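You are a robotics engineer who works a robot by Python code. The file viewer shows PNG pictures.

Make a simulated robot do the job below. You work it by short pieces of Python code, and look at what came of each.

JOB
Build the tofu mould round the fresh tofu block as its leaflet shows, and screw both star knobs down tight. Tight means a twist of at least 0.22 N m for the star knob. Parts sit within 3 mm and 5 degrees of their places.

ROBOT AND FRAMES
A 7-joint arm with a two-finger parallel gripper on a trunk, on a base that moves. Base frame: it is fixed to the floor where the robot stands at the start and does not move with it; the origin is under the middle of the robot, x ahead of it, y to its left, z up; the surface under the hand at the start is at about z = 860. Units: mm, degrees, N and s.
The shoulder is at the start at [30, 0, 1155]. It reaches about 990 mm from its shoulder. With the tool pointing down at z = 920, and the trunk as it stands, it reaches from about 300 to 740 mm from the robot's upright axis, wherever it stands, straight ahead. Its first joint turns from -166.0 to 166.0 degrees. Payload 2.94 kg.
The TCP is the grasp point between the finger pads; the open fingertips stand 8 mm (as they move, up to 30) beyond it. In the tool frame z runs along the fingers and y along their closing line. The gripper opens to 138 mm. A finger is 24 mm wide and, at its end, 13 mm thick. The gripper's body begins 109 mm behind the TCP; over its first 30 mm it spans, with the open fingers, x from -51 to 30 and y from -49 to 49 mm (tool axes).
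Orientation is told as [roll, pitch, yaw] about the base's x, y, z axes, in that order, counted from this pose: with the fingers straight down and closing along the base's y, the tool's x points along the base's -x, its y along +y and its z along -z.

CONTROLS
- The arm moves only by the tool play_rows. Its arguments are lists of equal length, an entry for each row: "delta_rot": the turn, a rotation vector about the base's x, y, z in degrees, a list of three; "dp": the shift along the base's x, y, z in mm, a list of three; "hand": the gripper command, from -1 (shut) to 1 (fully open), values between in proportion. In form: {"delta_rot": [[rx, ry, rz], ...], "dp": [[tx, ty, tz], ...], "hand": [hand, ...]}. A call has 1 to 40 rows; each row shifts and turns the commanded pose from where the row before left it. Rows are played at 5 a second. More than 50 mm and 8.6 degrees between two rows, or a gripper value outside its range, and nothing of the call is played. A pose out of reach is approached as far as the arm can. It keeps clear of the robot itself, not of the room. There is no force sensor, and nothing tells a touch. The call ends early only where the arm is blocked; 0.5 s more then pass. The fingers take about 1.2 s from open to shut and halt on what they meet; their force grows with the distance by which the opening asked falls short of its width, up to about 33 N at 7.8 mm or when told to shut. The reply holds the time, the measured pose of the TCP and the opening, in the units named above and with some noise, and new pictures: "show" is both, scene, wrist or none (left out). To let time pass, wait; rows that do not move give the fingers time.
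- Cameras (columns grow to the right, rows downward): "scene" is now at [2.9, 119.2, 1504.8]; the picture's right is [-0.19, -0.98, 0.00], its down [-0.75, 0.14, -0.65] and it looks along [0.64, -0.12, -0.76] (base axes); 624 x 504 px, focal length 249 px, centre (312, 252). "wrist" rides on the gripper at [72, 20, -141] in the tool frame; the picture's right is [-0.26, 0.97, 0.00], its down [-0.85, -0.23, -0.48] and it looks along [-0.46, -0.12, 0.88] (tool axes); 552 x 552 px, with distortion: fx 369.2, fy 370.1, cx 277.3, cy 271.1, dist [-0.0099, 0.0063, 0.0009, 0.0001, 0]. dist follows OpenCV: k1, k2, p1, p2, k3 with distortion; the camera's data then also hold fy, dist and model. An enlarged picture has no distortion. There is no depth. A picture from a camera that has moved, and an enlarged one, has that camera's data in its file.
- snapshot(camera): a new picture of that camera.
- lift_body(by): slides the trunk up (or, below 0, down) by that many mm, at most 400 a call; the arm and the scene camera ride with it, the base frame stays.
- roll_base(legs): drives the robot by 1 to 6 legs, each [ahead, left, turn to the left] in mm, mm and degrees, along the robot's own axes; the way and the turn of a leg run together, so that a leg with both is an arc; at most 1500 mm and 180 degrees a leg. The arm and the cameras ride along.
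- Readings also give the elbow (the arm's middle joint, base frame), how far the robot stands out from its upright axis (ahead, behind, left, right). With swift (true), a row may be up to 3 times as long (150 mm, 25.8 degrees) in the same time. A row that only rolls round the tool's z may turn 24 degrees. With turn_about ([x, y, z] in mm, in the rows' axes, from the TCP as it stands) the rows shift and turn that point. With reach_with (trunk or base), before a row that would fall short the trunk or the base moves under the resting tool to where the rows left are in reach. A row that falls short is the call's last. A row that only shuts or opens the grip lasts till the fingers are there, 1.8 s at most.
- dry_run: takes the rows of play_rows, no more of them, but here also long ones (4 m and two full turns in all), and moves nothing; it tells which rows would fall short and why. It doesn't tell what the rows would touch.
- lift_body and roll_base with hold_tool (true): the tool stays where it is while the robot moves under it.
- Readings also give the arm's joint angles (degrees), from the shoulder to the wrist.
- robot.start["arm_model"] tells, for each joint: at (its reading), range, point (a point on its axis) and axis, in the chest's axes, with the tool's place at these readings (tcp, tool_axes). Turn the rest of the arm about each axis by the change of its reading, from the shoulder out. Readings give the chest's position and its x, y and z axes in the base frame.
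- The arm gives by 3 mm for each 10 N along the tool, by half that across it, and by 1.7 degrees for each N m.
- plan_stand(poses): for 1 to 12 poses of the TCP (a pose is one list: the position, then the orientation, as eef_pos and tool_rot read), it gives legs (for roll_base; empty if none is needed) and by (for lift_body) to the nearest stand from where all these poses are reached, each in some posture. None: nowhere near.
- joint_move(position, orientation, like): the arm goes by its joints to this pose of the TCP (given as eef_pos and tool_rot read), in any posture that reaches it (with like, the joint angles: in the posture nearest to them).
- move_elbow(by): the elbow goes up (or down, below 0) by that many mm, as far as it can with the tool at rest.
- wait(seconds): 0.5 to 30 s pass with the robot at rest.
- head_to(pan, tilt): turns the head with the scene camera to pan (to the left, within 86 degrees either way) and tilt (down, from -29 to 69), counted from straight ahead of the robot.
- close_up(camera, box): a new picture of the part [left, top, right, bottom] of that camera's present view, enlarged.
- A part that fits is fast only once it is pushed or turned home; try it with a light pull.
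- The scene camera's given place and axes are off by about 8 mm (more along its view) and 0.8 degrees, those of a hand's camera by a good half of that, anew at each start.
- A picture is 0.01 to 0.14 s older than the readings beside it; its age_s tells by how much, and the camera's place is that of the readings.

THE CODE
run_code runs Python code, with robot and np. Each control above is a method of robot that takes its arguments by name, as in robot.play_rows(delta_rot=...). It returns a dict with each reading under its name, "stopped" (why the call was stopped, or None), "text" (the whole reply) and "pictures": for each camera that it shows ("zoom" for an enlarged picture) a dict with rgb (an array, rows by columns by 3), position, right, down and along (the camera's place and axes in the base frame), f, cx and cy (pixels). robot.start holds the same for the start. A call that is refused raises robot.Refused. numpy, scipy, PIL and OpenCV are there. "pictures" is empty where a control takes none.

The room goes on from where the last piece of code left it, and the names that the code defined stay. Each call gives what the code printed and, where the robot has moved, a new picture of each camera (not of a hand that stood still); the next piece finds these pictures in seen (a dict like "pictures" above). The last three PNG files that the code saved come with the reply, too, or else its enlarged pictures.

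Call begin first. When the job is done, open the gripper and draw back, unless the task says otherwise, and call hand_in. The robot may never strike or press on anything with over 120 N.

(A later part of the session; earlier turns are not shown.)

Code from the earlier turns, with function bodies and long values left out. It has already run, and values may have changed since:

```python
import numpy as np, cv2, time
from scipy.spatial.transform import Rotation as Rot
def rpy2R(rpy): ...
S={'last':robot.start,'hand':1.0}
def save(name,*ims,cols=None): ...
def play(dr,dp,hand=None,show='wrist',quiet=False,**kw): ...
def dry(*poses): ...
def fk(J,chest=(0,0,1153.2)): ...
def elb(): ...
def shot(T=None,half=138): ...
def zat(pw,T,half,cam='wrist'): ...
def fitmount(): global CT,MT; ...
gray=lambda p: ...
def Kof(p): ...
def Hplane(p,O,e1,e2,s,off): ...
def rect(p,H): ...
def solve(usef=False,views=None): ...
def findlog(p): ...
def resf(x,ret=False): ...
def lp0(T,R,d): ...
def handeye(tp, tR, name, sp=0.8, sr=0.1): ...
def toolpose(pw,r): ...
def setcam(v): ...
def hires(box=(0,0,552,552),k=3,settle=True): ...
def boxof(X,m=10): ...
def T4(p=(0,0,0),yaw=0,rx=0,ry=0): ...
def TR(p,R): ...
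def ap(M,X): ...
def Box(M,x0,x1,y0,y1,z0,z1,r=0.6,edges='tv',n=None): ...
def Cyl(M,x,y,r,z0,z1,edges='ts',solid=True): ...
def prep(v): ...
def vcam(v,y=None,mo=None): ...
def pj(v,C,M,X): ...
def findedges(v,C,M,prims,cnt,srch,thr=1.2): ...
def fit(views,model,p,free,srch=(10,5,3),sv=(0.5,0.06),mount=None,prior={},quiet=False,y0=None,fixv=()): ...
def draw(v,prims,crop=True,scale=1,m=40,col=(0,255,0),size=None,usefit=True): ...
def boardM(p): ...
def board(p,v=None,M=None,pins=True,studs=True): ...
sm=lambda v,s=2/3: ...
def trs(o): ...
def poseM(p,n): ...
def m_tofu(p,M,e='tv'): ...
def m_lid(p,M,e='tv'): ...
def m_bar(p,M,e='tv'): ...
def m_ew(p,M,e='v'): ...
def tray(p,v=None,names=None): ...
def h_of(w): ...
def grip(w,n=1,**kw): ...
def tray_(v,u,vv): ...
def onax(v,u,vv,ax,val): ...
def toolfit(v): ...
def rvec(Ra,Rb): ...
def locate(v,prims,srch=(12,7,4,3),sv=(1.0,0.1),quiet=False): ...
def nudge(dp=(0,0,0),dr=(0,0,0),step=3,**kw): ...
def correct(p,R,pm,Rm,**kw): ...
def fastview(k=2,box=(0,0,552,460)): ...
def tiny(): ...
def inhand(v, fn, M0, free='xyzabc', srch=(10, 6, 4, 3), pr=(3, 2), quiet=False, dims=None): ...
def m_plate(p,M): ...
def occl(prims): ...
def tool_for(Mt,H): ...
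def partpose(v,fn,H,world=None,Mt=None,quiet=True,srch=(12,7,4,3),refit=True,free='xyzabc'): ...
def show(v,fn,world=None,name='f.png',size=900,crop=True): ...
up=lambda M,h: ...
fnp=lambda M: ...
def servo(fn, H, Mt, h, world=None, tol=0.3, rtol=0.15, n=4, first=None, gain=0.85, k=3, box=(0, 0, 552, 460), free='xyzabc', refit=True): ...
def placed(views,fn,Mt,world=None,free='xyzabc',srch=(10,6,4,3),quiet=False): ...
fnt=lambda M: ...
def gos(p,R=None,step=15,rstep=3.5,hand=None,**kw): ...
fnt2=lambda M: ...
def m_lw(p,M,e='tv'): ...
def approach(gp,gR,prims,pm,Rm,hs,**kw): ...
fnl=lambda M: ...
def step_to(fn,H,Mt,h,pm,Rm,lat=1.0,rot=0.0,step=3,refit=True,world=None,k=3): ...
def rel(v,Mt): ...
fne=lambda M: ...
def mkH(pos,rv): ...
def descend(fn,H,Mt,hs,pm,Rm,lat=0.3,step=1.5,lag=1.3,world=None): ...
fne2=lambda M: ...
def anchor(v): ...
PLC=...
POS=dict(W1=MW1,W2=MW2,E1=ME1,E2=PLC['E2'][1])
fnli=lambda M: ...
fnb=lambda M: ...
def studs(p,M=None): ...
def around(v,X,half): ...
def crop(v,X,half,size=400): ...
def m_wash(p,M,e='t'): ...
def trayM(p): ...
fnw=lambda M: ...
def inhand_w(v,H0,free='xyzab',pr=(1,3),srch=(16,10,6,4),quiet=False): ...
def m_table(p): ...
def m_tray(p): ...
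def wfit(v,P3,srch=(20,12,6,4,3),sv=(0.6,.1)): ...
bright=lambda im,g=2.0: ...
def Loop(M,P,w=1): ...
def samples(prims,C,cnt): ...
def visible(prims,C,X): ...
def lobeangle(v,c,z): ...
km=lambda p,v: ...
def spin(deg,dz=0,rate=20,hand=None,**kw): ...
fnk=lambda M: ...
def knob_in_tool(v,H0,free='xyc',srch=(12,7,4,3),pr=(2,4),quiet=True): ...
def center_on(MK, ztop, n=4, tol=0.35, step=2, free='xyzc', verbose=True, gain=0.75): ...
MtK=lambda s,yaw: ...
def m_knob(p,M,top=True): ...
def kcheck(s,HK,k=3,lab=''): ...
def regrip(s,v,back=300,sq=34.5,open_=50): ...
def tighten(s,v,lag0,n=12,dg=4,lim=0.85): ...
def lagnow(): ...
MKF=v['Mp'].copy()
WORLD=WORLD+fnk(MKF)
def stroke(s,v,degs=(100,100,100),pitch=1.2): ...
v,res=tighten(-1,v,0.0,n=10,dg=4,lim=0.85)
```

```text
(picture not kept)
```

```python
v,res=tighten(-1,v,0.0,n=7,dg=4,lim=0.85)
print(res,elb(),S['last']['joint angles'])
tiny()
```

```text
ang -83.23 z -1.01 slip 0.04 lag vis 0.45 read 0.29 first 0.60 board turn -0.15 w 32.8 [ 0.15 -0.74  0.36]
ang -87.00 z -0.96 slip 0.01 lag vis 0.65 read 0.60 first 0.90 board turn -0.04 w 32.8 [ 0.17 -0.23 -0.49]
ang -91.17 z -0.95 slip -0.01 lag vis 0.46 read 0.32 first 0.80 board turn -0.14 w 32.8 [-0.25 -0.53 -0.05]
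ang -95.05 z -0.92 slip -0.04 lag vis 0.54 read 0.38 first 0.80 board turn -0.16 w 32.8 [ 0.26 -0.6   0.16]
ang -99.03 z -0.84 slip -0.12 lag vis 0.49 read 0.39 first 0.90 board turn -0.10 w 32.8 [-0.62 -0.12 -0.02]
ang -102.79 z -0.77 slip -0.12 lag vis 0.73 read 0.64 first 1.00 board turn -0.08 w 32.8 [-0.57 -0.81  0.83]
ang -106.86 z -0.62 slip -0.06 lag vis 0.71 read 0.63 first 1.10 board turn -0.08 w 32.8 [ 0.15  0.22 -0.26]
False 277 [57.2, 20.8, 27.4, 118.8, -13.4, 43.2, 55.9]
at 1000 s; pictures: scene, wrist, x.png
```

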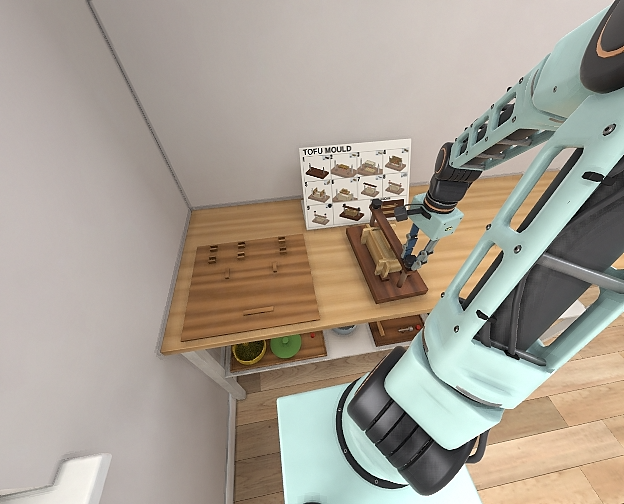

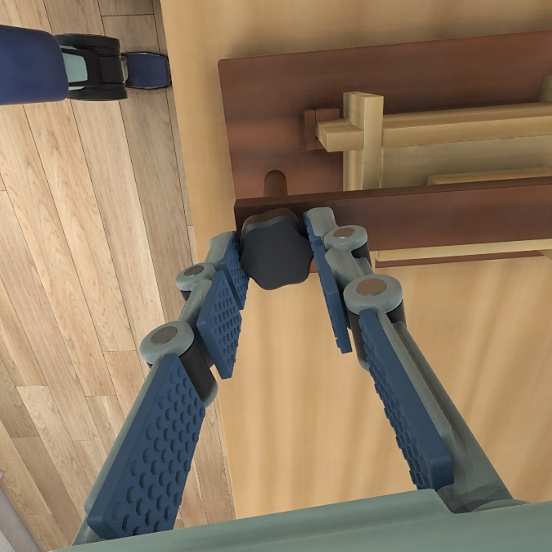

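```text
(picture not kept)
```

```python
yaN=v['ya']; MKN=v['Mp'].copy()
grip(52,n=3,quiet=True)
print('after opening',rvec(rpy2R(S['last']['tool_rot']),S['cmdR']),S['last']['grip_width'])
nudge([0,0,45],step=8,quiet=True)
spin(24,rate=8,quiet=True)
for i in range(6):
    r=spin(-4,rate=2,quiet=True); e=rvec(rpy2R(r['tool_rot']),S['cmdR'])[2]
    r2=robot.wait(seconds=0.5); e2=rvec(rpy2R(r2['tool_rot']),S['cmdR'])[2]
    print('free: first %.2f static %.2f'%(e,e2))
print(elb(),S['cmdp'])
```

```text
after opening [-0.09 -0.68  0.1 ] 52.0
free: first 0.10 static 0.10
free: first 0.10 static 0.10
free: first 0.00 static 0.00
free: first 0.20 static 0.30
free: first 0.10 static 0.10
free: first 0.10 static -0.10
247 [ 373.01 -226.12 1088.36]
at 1011 s; pictures: scene, wrist
```

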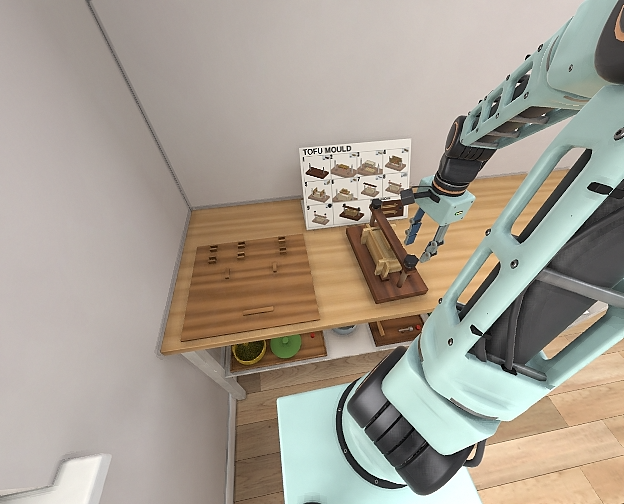

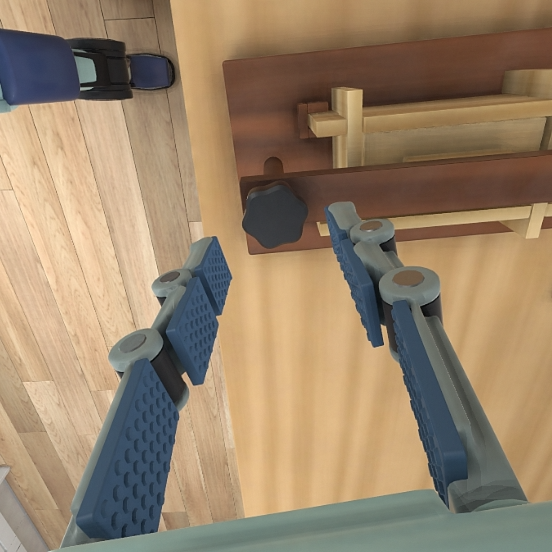

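```python
WORLD0=list(WORLD)
# drop the far knob from the fixed world for this check
nk=len(fnk(MKF)); print(nk,len(WORLD))
same=[i for i in range(len(WORLD)) if any((WORLD[i] is q) for q in [])]
print([ (type(p), list(p.keys()) if isinstance(p,dict) else None) for p in WORLD[-nk-1:]][:3])
gos([625.9,-218.4,1088],[0,0,-60.6],step=25,quiet=True)
v=hires((0,0,552,490),3)
print(elb(),S['last']['joint angles'])
save('a.png',draw(v,fnk(MKF),size=1000))
```

```text
5 53
[(<class 'dict'>, ['k', 'M', 'r', 'z0', 'z1', 'edges', 'solid']), (<class 'dict'>, ['k', 'M', 'P', 'w', 'edges']), (<class 'dict'>, ['k', 'M', 'P', 'w', 'edges'])]
421 [34.0, 50.2, 27.7, 60.6, -21.5, 73.5, 51.2]
at 1015 s; pictures: scene, wrist, a.png
```

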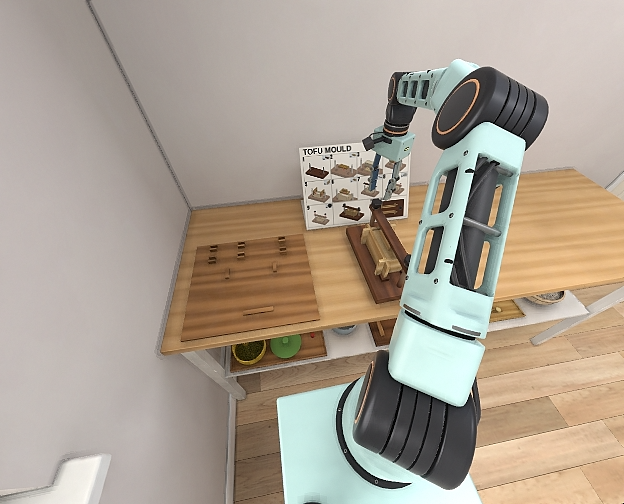

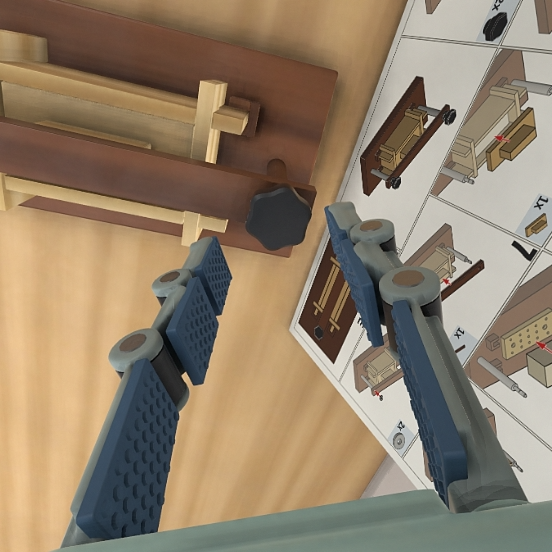

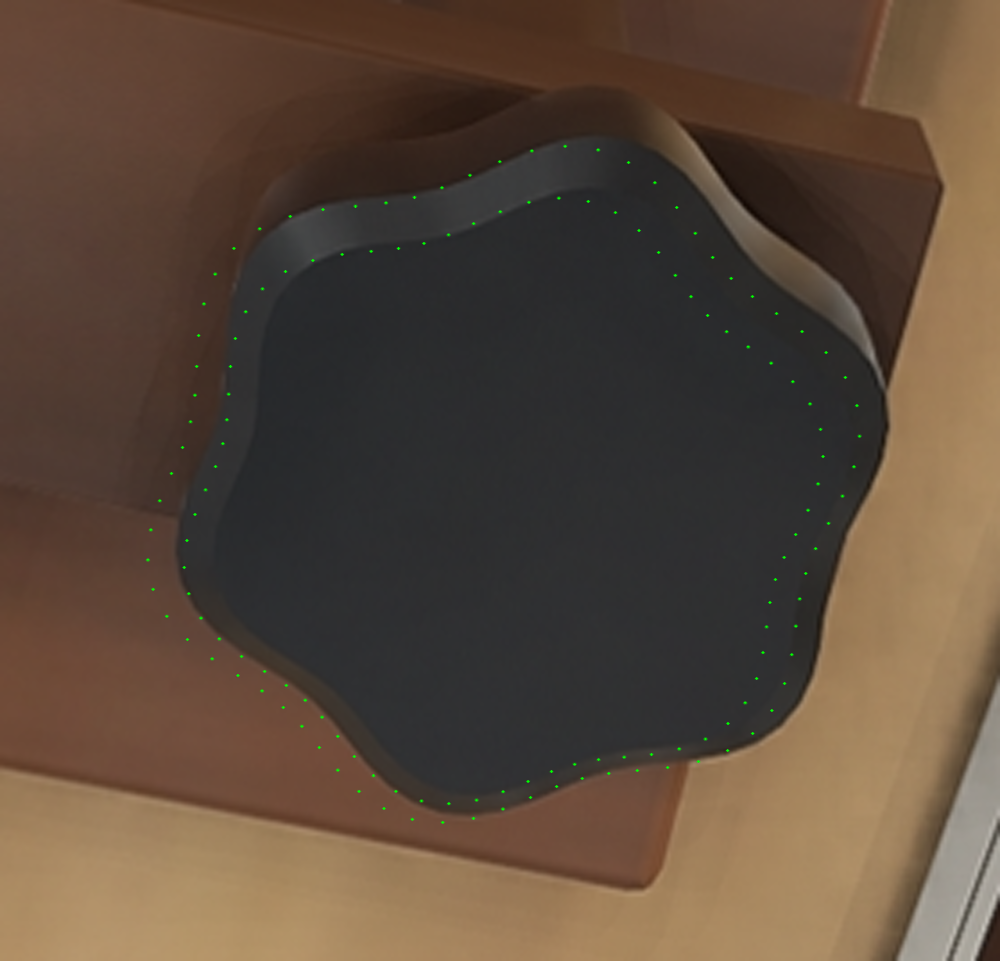

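```python
WORLD=WORLD0[:-nk]
Mk=MKF@T4((0,0,0),-60)
v2,H=center_on(Mk,45,n=3,tol=0.6,step=6,free='xyzc',gain=0.7)
v2,H=center_on(TR(v2['tp'],v2['tR'])@H,14.7,n=4,tol=0.55,step=6,free='xyzc',gain=0.65)
print(S['cmdp'])
save('a.png',draw(v2,fnk(TR(v2['tp'],v2['tR'])@H),size=700))
```

```text
knob in tool [-0.1   0.75 59.58] turn [ 0.58 -0.06 30.29] n 138
knob in tool [ 0.94 -1.38 44.54] turn [ 0.59 -0.14 30.3 ] n 134
knob in tool [ 0.97 -1.35 45.63] turn [ 0.65 -0.1  30.31] n 133
knob in tool [ 0.93 -1.35 45.6 ] turn [ 0.65 -0.11 30.3 ] n 135
knob in tool [-0.76  1.08 13.82] turn [ 0.62 -0.11 30.32] n 132
knob in tool [-0.09  0.3  14.97] turn [ 0.62 -0.16 30.33] n 126
knob in tool [ 0.58 -0.44 13.84] turn [ 0.62 -0.08 30.32] n 134
[ 627.09 -218.16 1043.59]
at 1023 s; pictures: scene, wrist, a.png
```

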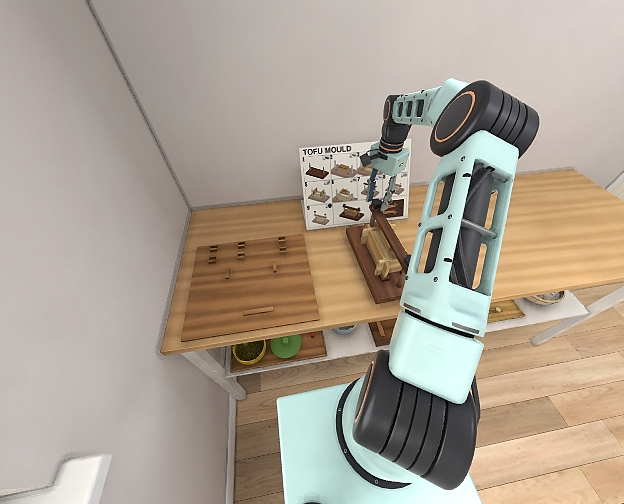

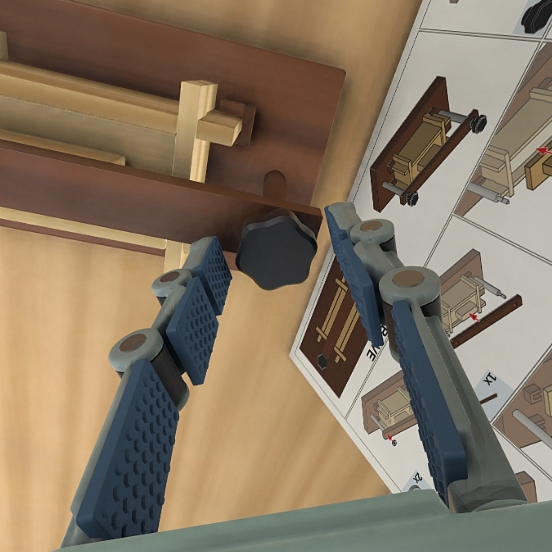

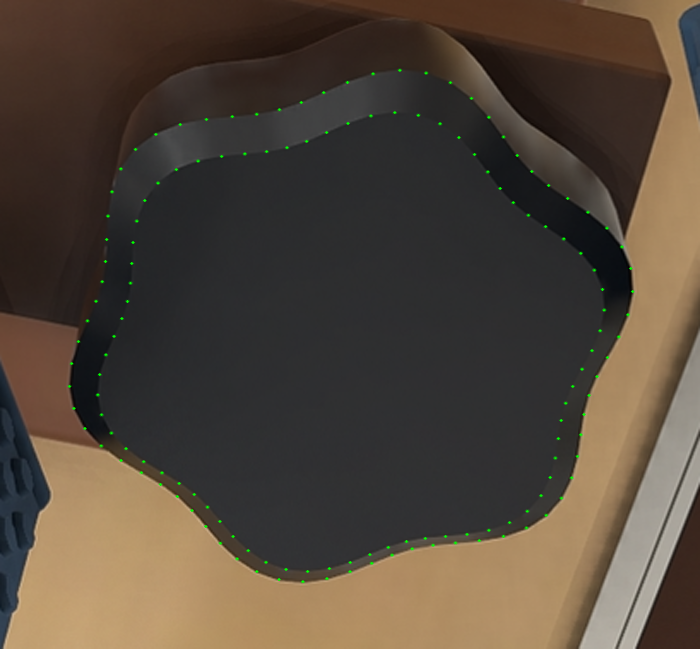

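```python
grip(42,n=1,quiet=True); grip(0,n=3,quiet=True)
v=kcheck(1,H,lab='gripped')
vH=[v['H']]
v,res=tighten(1,v,0.0,n=3,dg=4,lim=0.95)
print(res,elb(),S['last']['joint angles'])
tiny()
```

```text
gripped knob d [ 0.13  0.11 -0.08] ang -90.56 | hand [ 0.64 -0.33 13.93] 30.28 | rot lag [ 0.27 -0.4   0.32] pos lag [-0.35 -0.6  -0.83] vis-read [-0.21  0.65  0.61] w 32.9 J7 52.5
ang -93.61 z -0.07 slip -0.69 lag vis 0.57 read 0.45 first 1.00 board turn -0.12 w 32.9 [0.21 0.67 0.53]
ang -97.35 z -0.14 slip -0.80 lag vis 0.72 read 0.61 first 1.10 board turn -0.12 w 33.2 [0.27 0.44 1.18]
ang -101.16 z -0.18 slip -0.94 lag vis 0.78 read 0.68 first 1.40 board turn -0.09 w 33.2 [ 0.08  0.56 -0.37]
False 436 [33.1, 52.8, 25.3, 63.1, -21.2, 68.0, 63.0]
at 1029 s; pictures: scene, wrist, x.png
```

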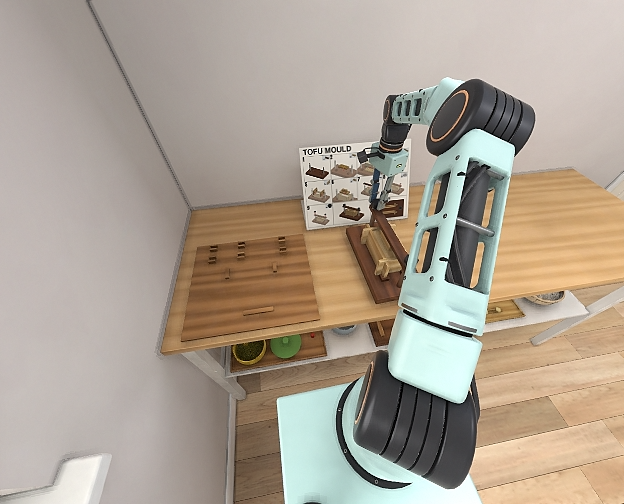

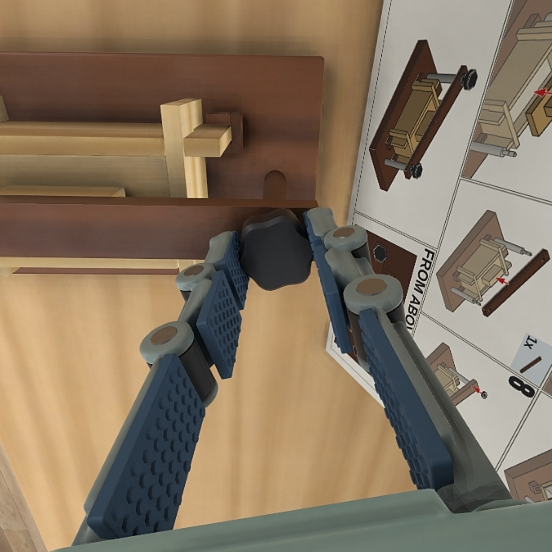

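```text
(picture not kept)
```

```python
yaF=v['ya']; MKF=v['Mp'].copy()
grip(54,n=3,quiet=True)
print('after opening',rvec(rpy2R(S['last']['tool_rot']),S['cmdR']),S['last']['grip_width'])
nudge([0,0,45],step=8,quiet=True)
gos([560,-222,1100],[0,0,-88],step=20,quiet=True)
grip(130,n=2,quiet=True)
gos([500,-222,1100],[0,0,-88],step=20,quiet=True)
vA=hires((0,0,552,490),3)
print(elb(),S['last']['joint angles'])
save('a.png',vA['rgb'])
```

```text
after opening [ 0.09 -0.29  0.1 ] 54.0
321 [44.6, 30.2, 26.3, 92.8, -14.9, 59.8, 73.9]
at 1037 s; pictures: scene, wrist, a.png
```

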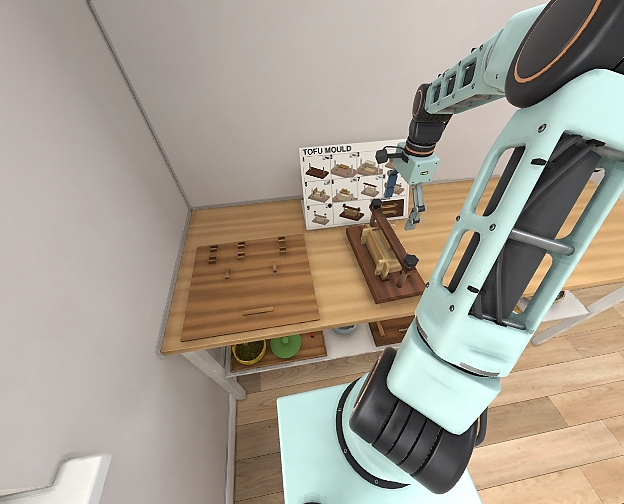

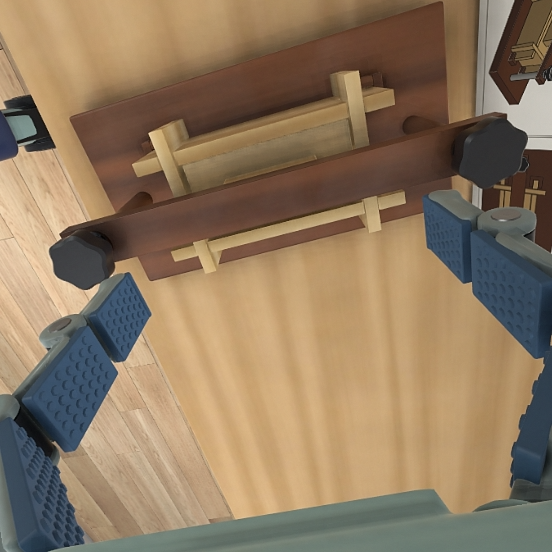

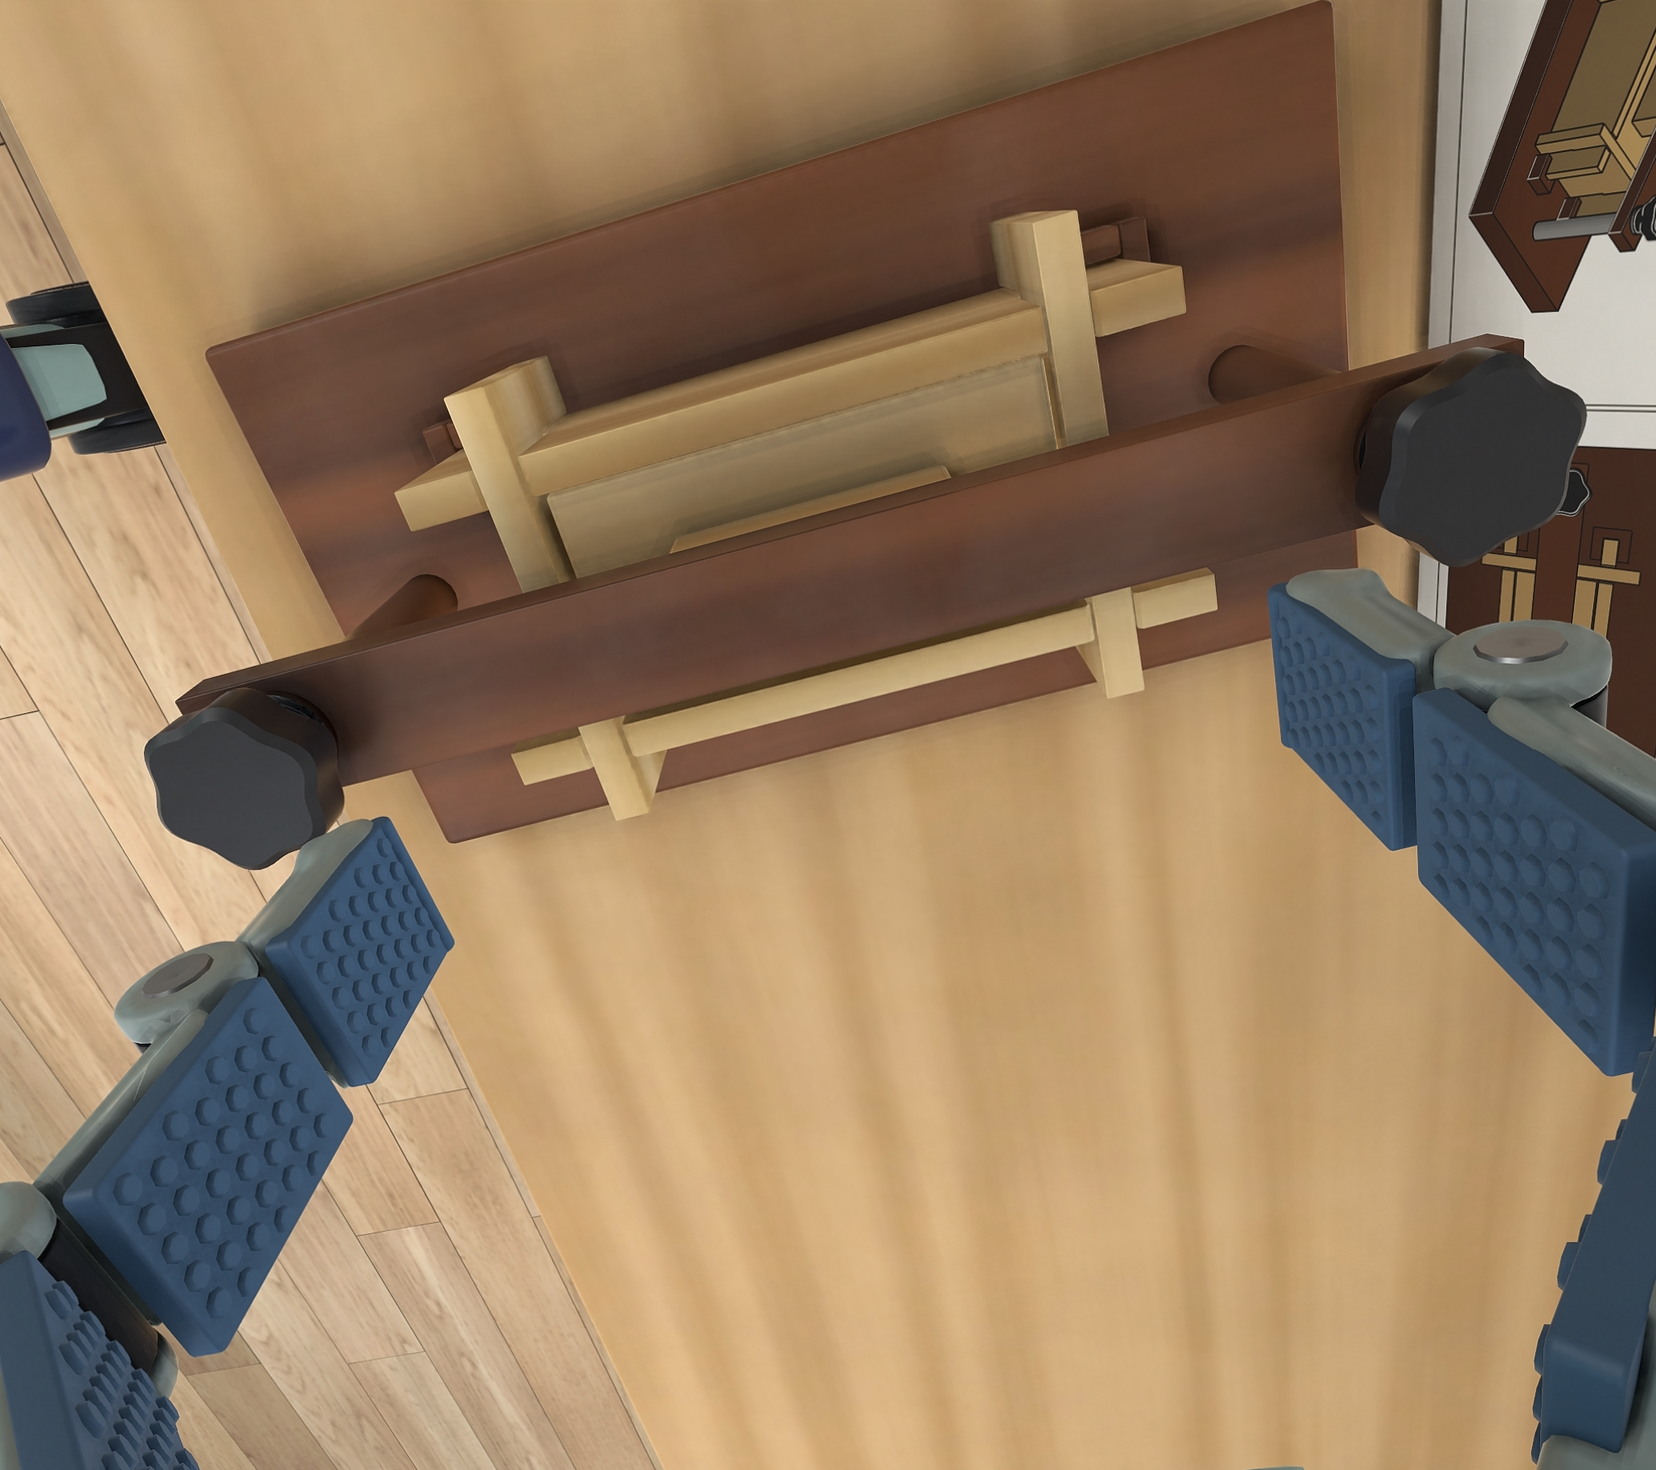

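```python
grip(20,n=2,quiet=True)
gos([520,-110,1100],[0,0,-88],step=25,quiet=True); print(elb())
Rv=Rot.from_euler('x',-25,degrees=True).as_matrix()@rpy2R([0,0,-78])
gos([510,-100,1040],Rv,step=20,quiet=True); print(elb(),S['last']['joint angles'],S['last']['stopped'])
vB=hires((0,0,552,400),3)
save('a.png',vB['rgb'])
```

```text
298
293 [12.0, 31.3, 17.4, 105.7, -43.2, 54.2, 110.2] None
at 1043 s; pictures: scene, wrist, a.png
```

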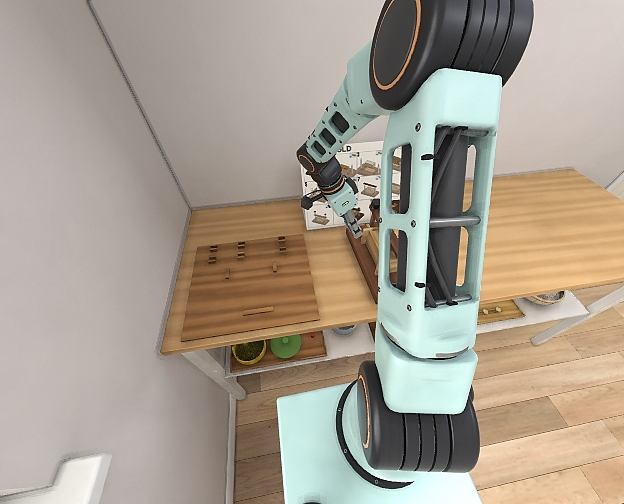

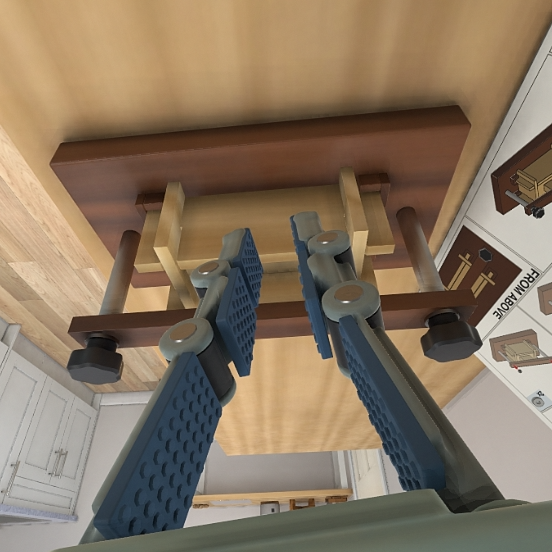

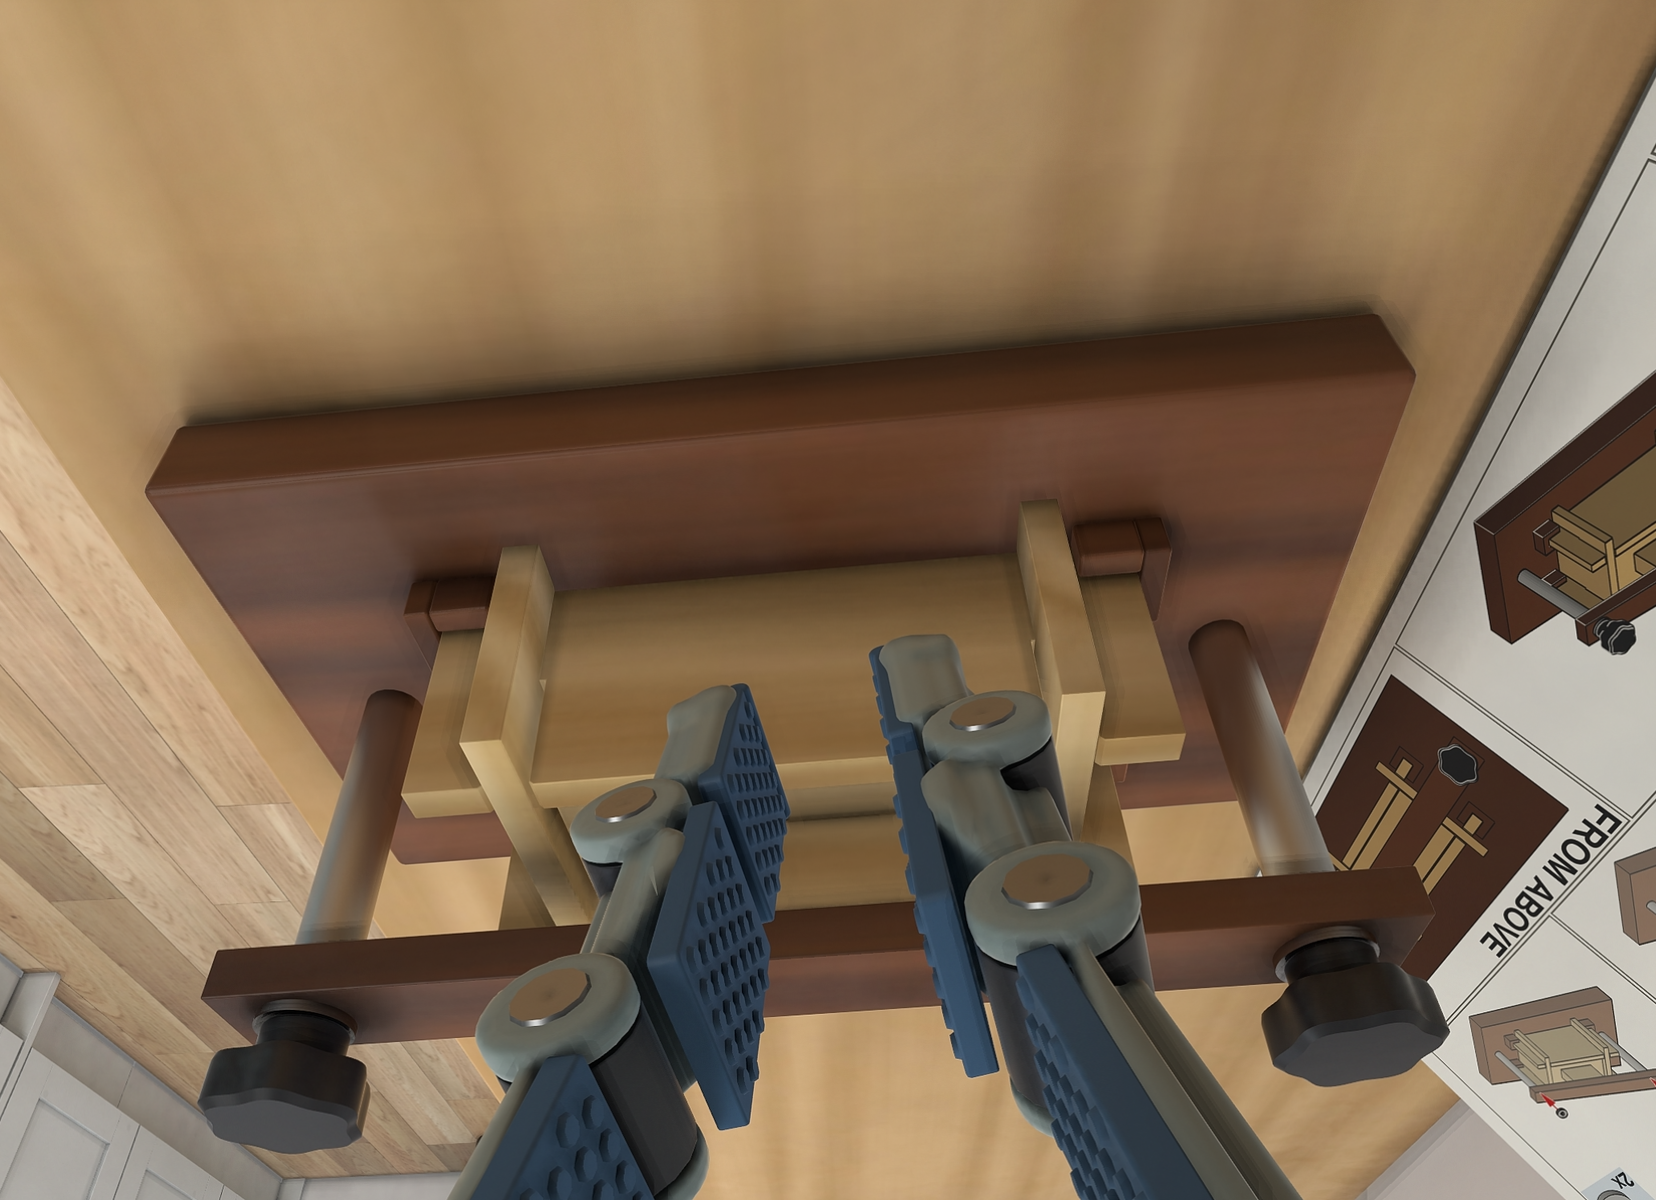

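```python
z1=hires((50,310,140,400),6); z2=hires((405,285,495,375),6)
save('b.png',np.ascontiguousarray(bright(z1['rgb'])[::-1,::-1]),np.ascontiguousarray(bright(z2['rgb'])[::-1,::-1]))
print(PLC.keys() if isinstance(PLC,dict) else type(PLC), POS.keys() if isinstance(POS,dict) else type(POS))
for s,M,nm in ((1,MKF,'far'),(-1,MKN,'near')):
    Mp=placed([vA,vB],fnk,M,world=WORLD,free='xyzc',quiet=True)
    print(nm,Mp[:3,3]-MtK(s,0)[:3,3],np.degrees(np.arctan2(Mp[1,0],Mp[0,0])),'was',np.degrees(np.arctan2(M[1,0],M[0,0])))
save('a.png',draw(vA,WORLD+fnk(MKF)+fnk(MKN),size=1400))
save('c.png',draw(vB,WORLD+fnk(MKF)+fnk(MKN),size=1400))
```

```text
dict_keys(['W1', 'W2', 'E1', 'E2']) dict_keys(['W1', 'W2', 'E1', 'E2'])
far [ 0.02 -0.02 -0.53] -101.35790635654699 was -101.1631228855627
near [ 0.05  0.   -0.45] -106.95808667761868 was -106.86444159187326
at 1044 s; pictures: scene, wrist, b.png, a.png, c.png
```

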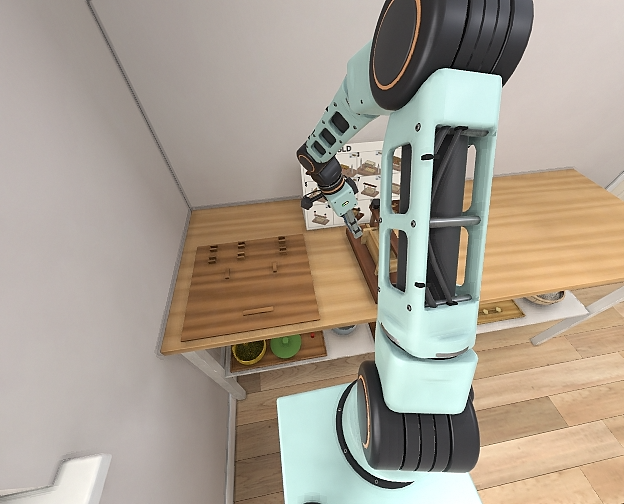

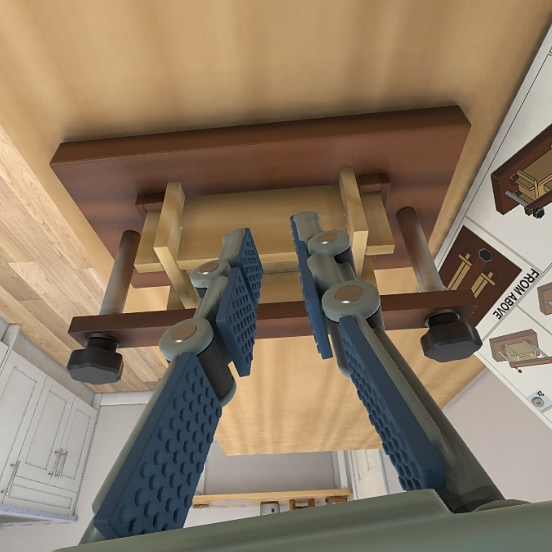

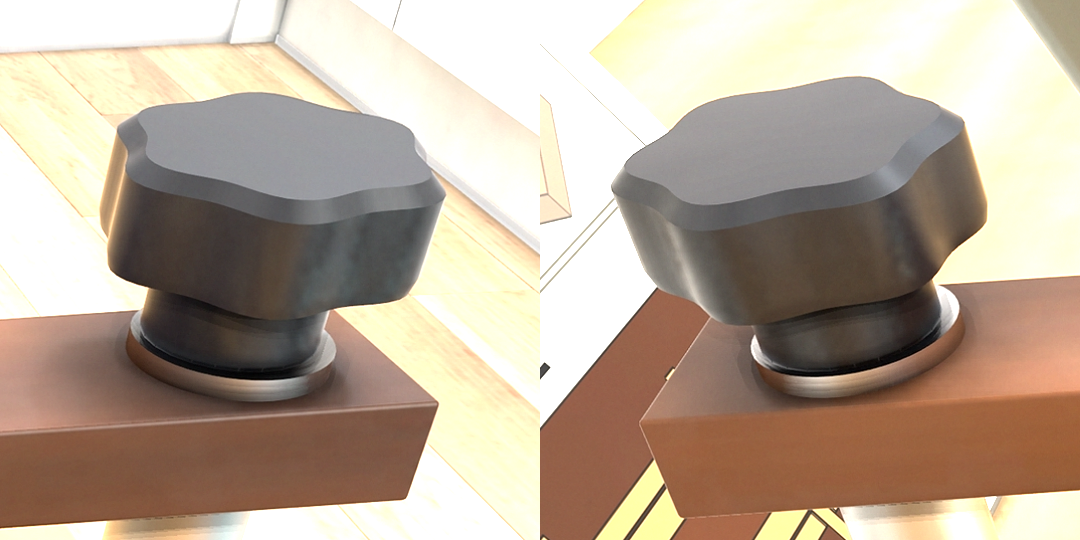

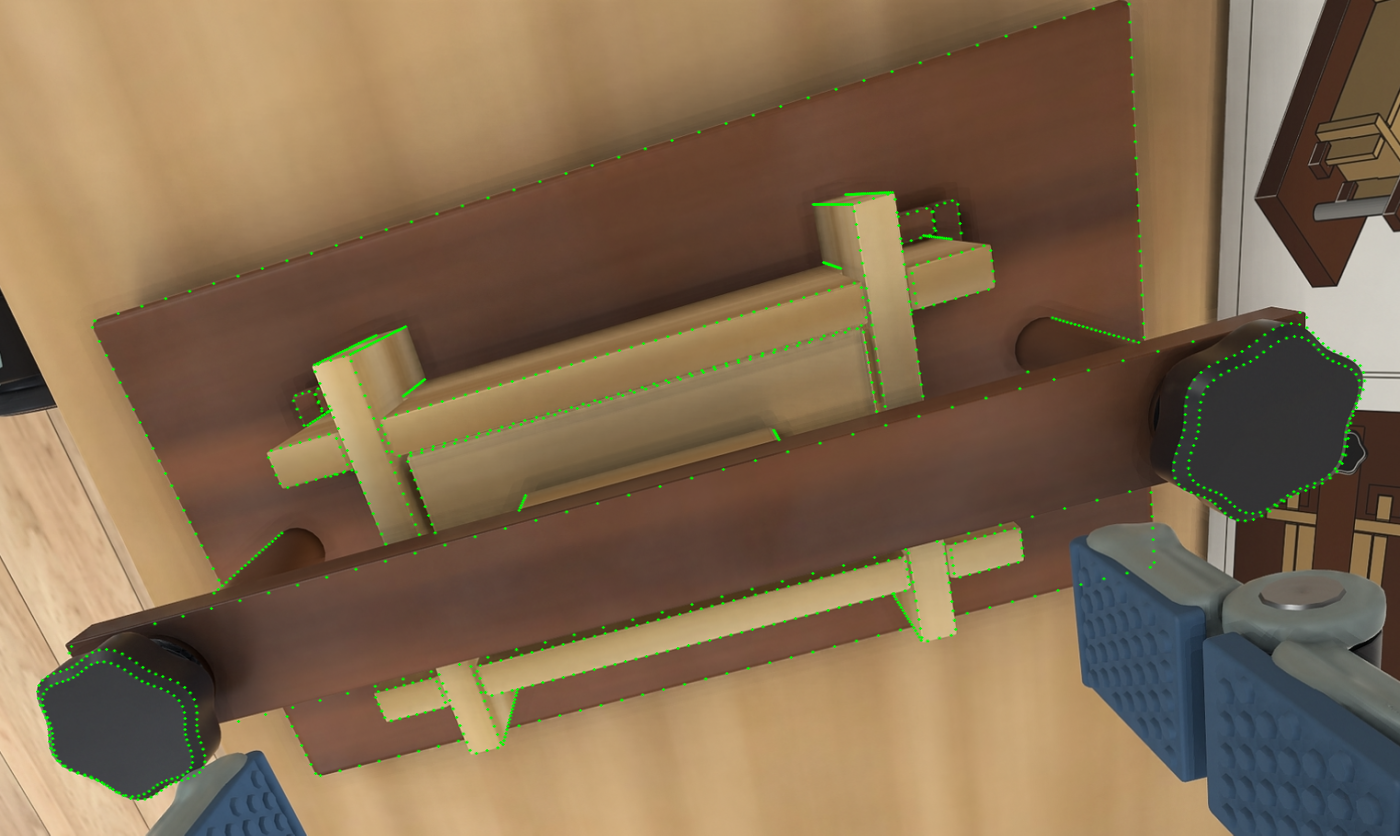

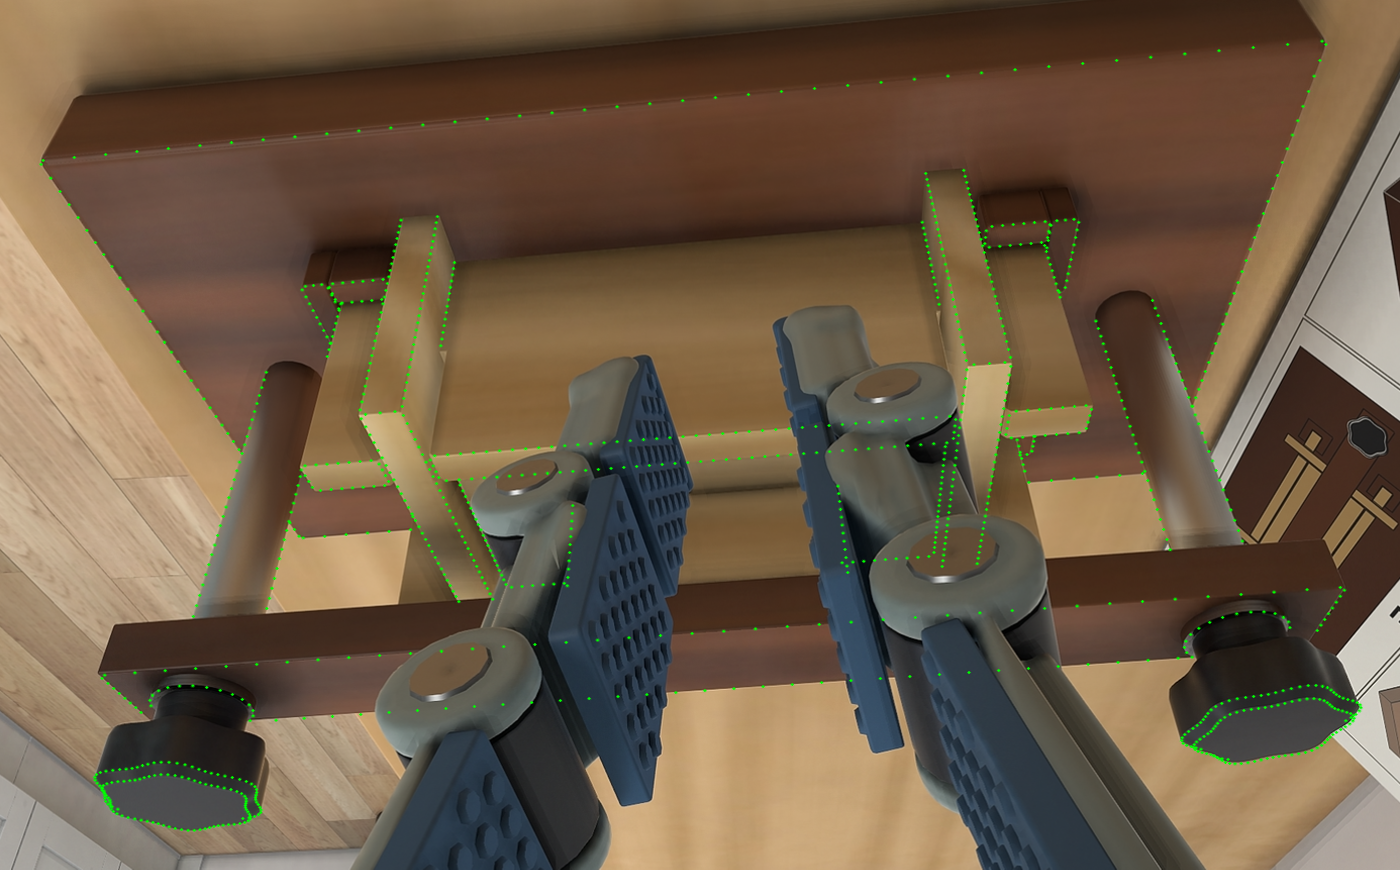

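```python
gos([510,-60,1110],[0,0,-78],step=20,quiet=True); print(elb())
gos([520,60,1130],[0,0,-40],step=25,quiet=True); print(elb())
r=play([[0,0,0]]*3,[[0,0,0]]*3,1.0,quiet=True)
robot.wait(seconds=1.0)
print(S['last']['eef_pos'],S['last']['grip_width'],S['last']['stopped'])
z=robot.close_up(camera='scene',box=[150,120,460,370])
im=z['pictures']['zoom']['rgb']; save('a.png',im)
save('s0.png',robot.start['pictures']['scene']['rgb'])
```

```text
273
277
[521.9, 61.0, 1130.5] 138.0 None
at 1054 s; pictures: scene, wrist, a.png, s0.png
```

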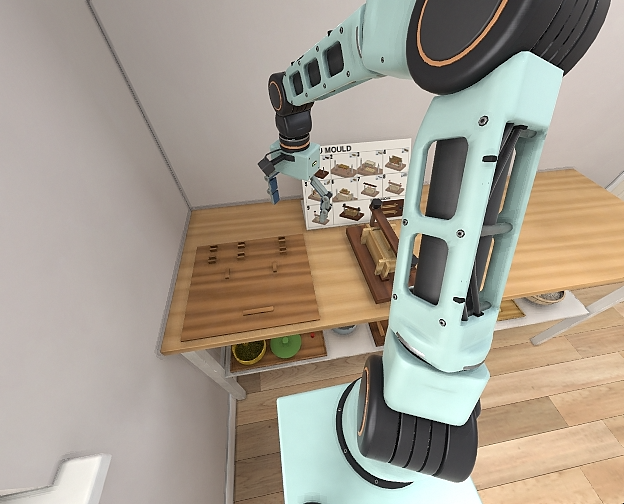

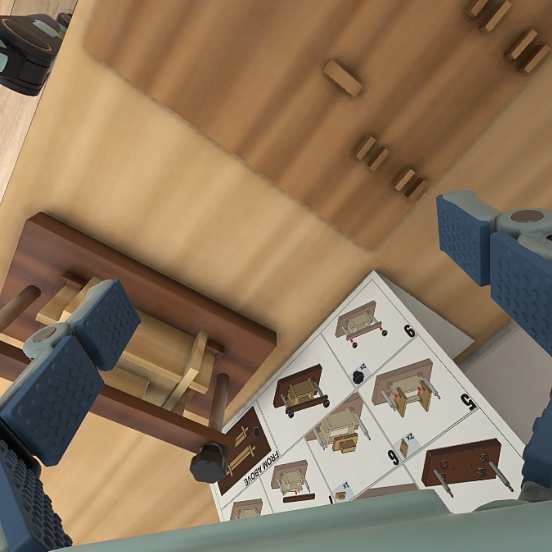

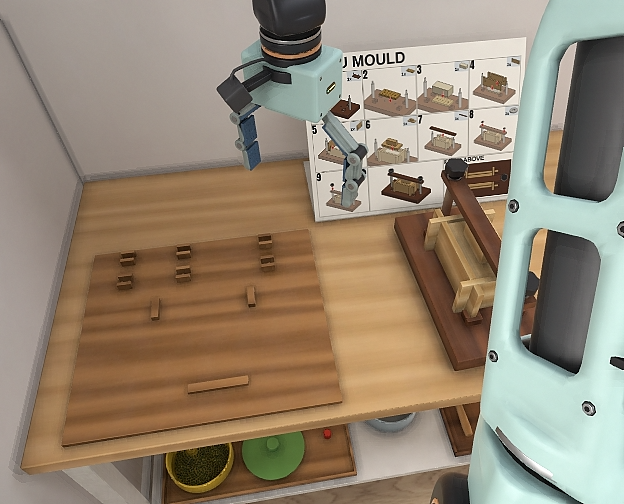

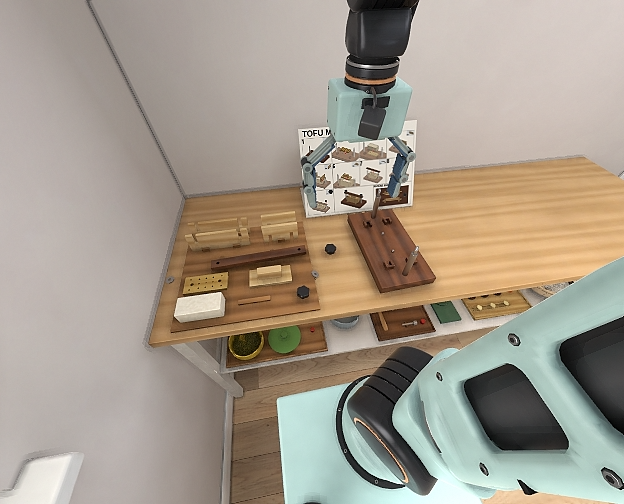

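```python
gos([520,150,1140],[0,0,-20],step=25,quiet=True); print(elb())
a=robot.close_up(camera='scene',box=[296,134,356,234])['pictures']['zoom']['rgb']
b=robot.close_up(camera='scene',box=[352,134,416,234])['pictures']['zoom']['rgb']
c=robot.close_up(camera='scene',box=[296,134,420,234])['pictures']['zoom']['rgb']
import cv2
save('a.png',cv2.resize(c,None,fx=2,fy=2,interpolation=cv2.INTER_CUBIC))
print(S['last']['eef_pos'],S['last']['grip_width'])
```

```text
287
[519.2, 150.2, 1139.1] 138.0
at 1056 s; pictures: scene, wrist, a.png
```

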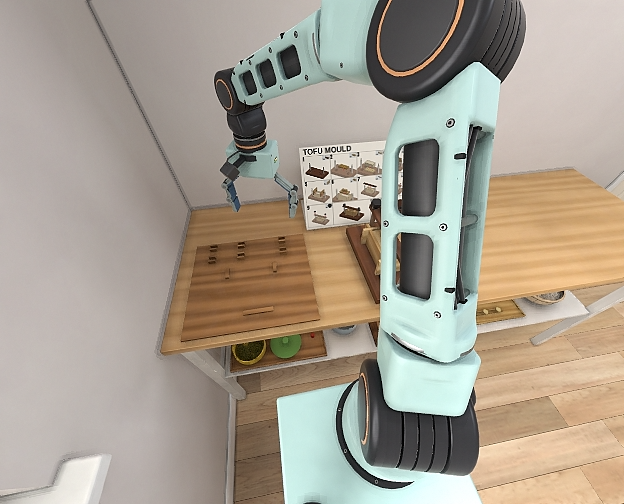

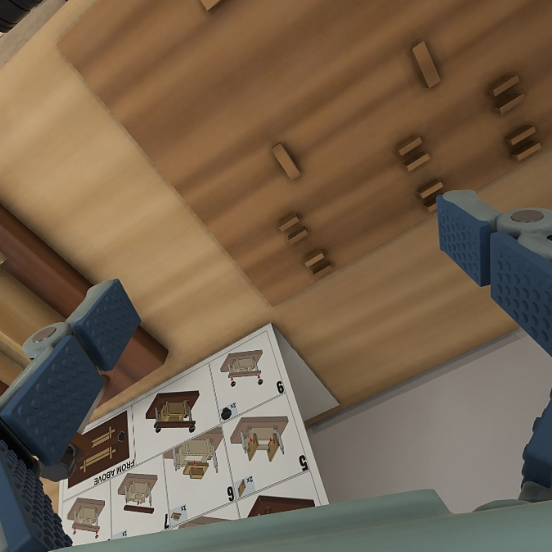

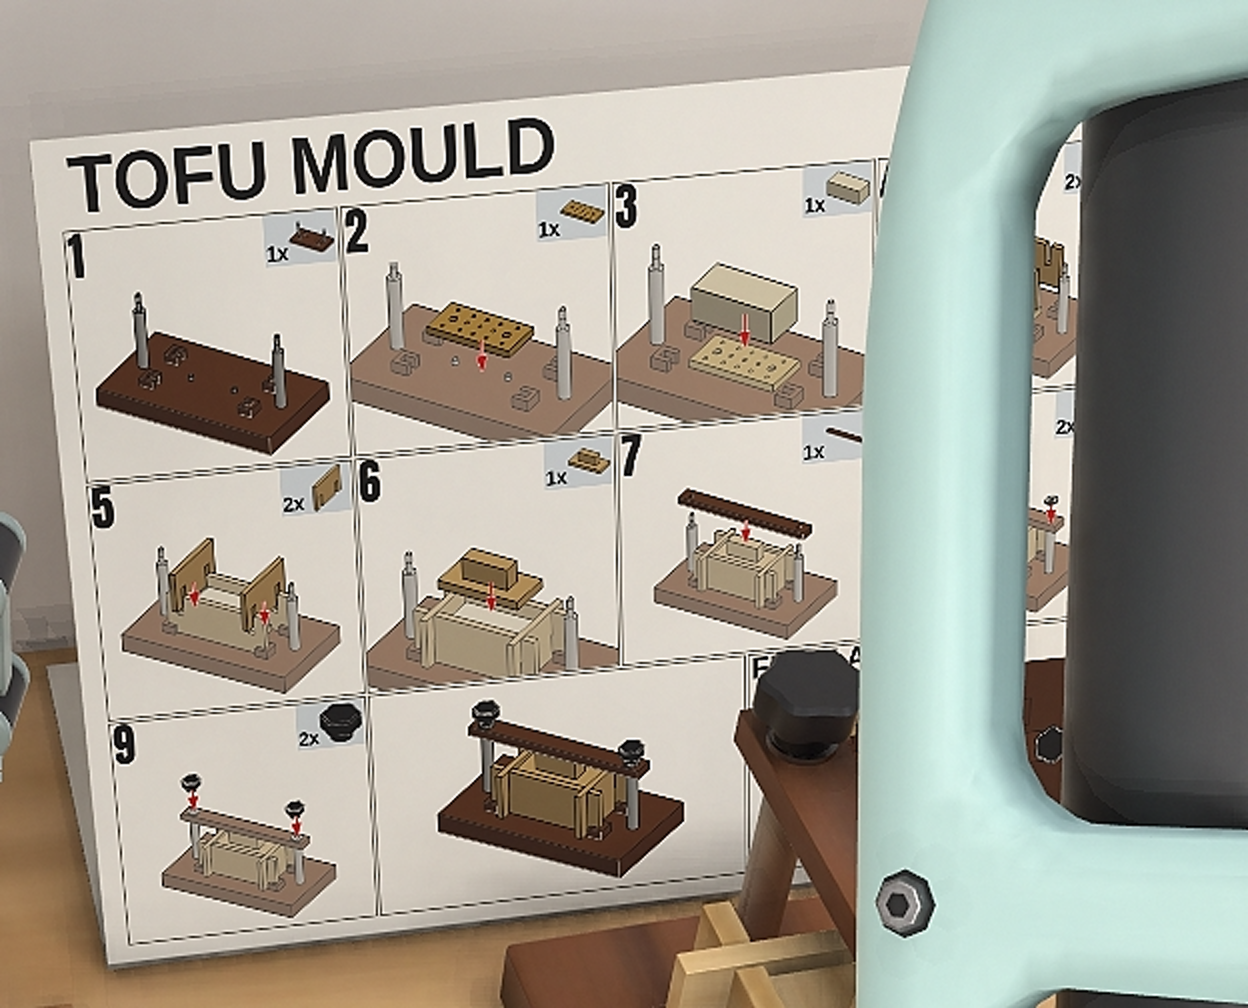

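Request:
hand_in()

```text
Handed in.
```

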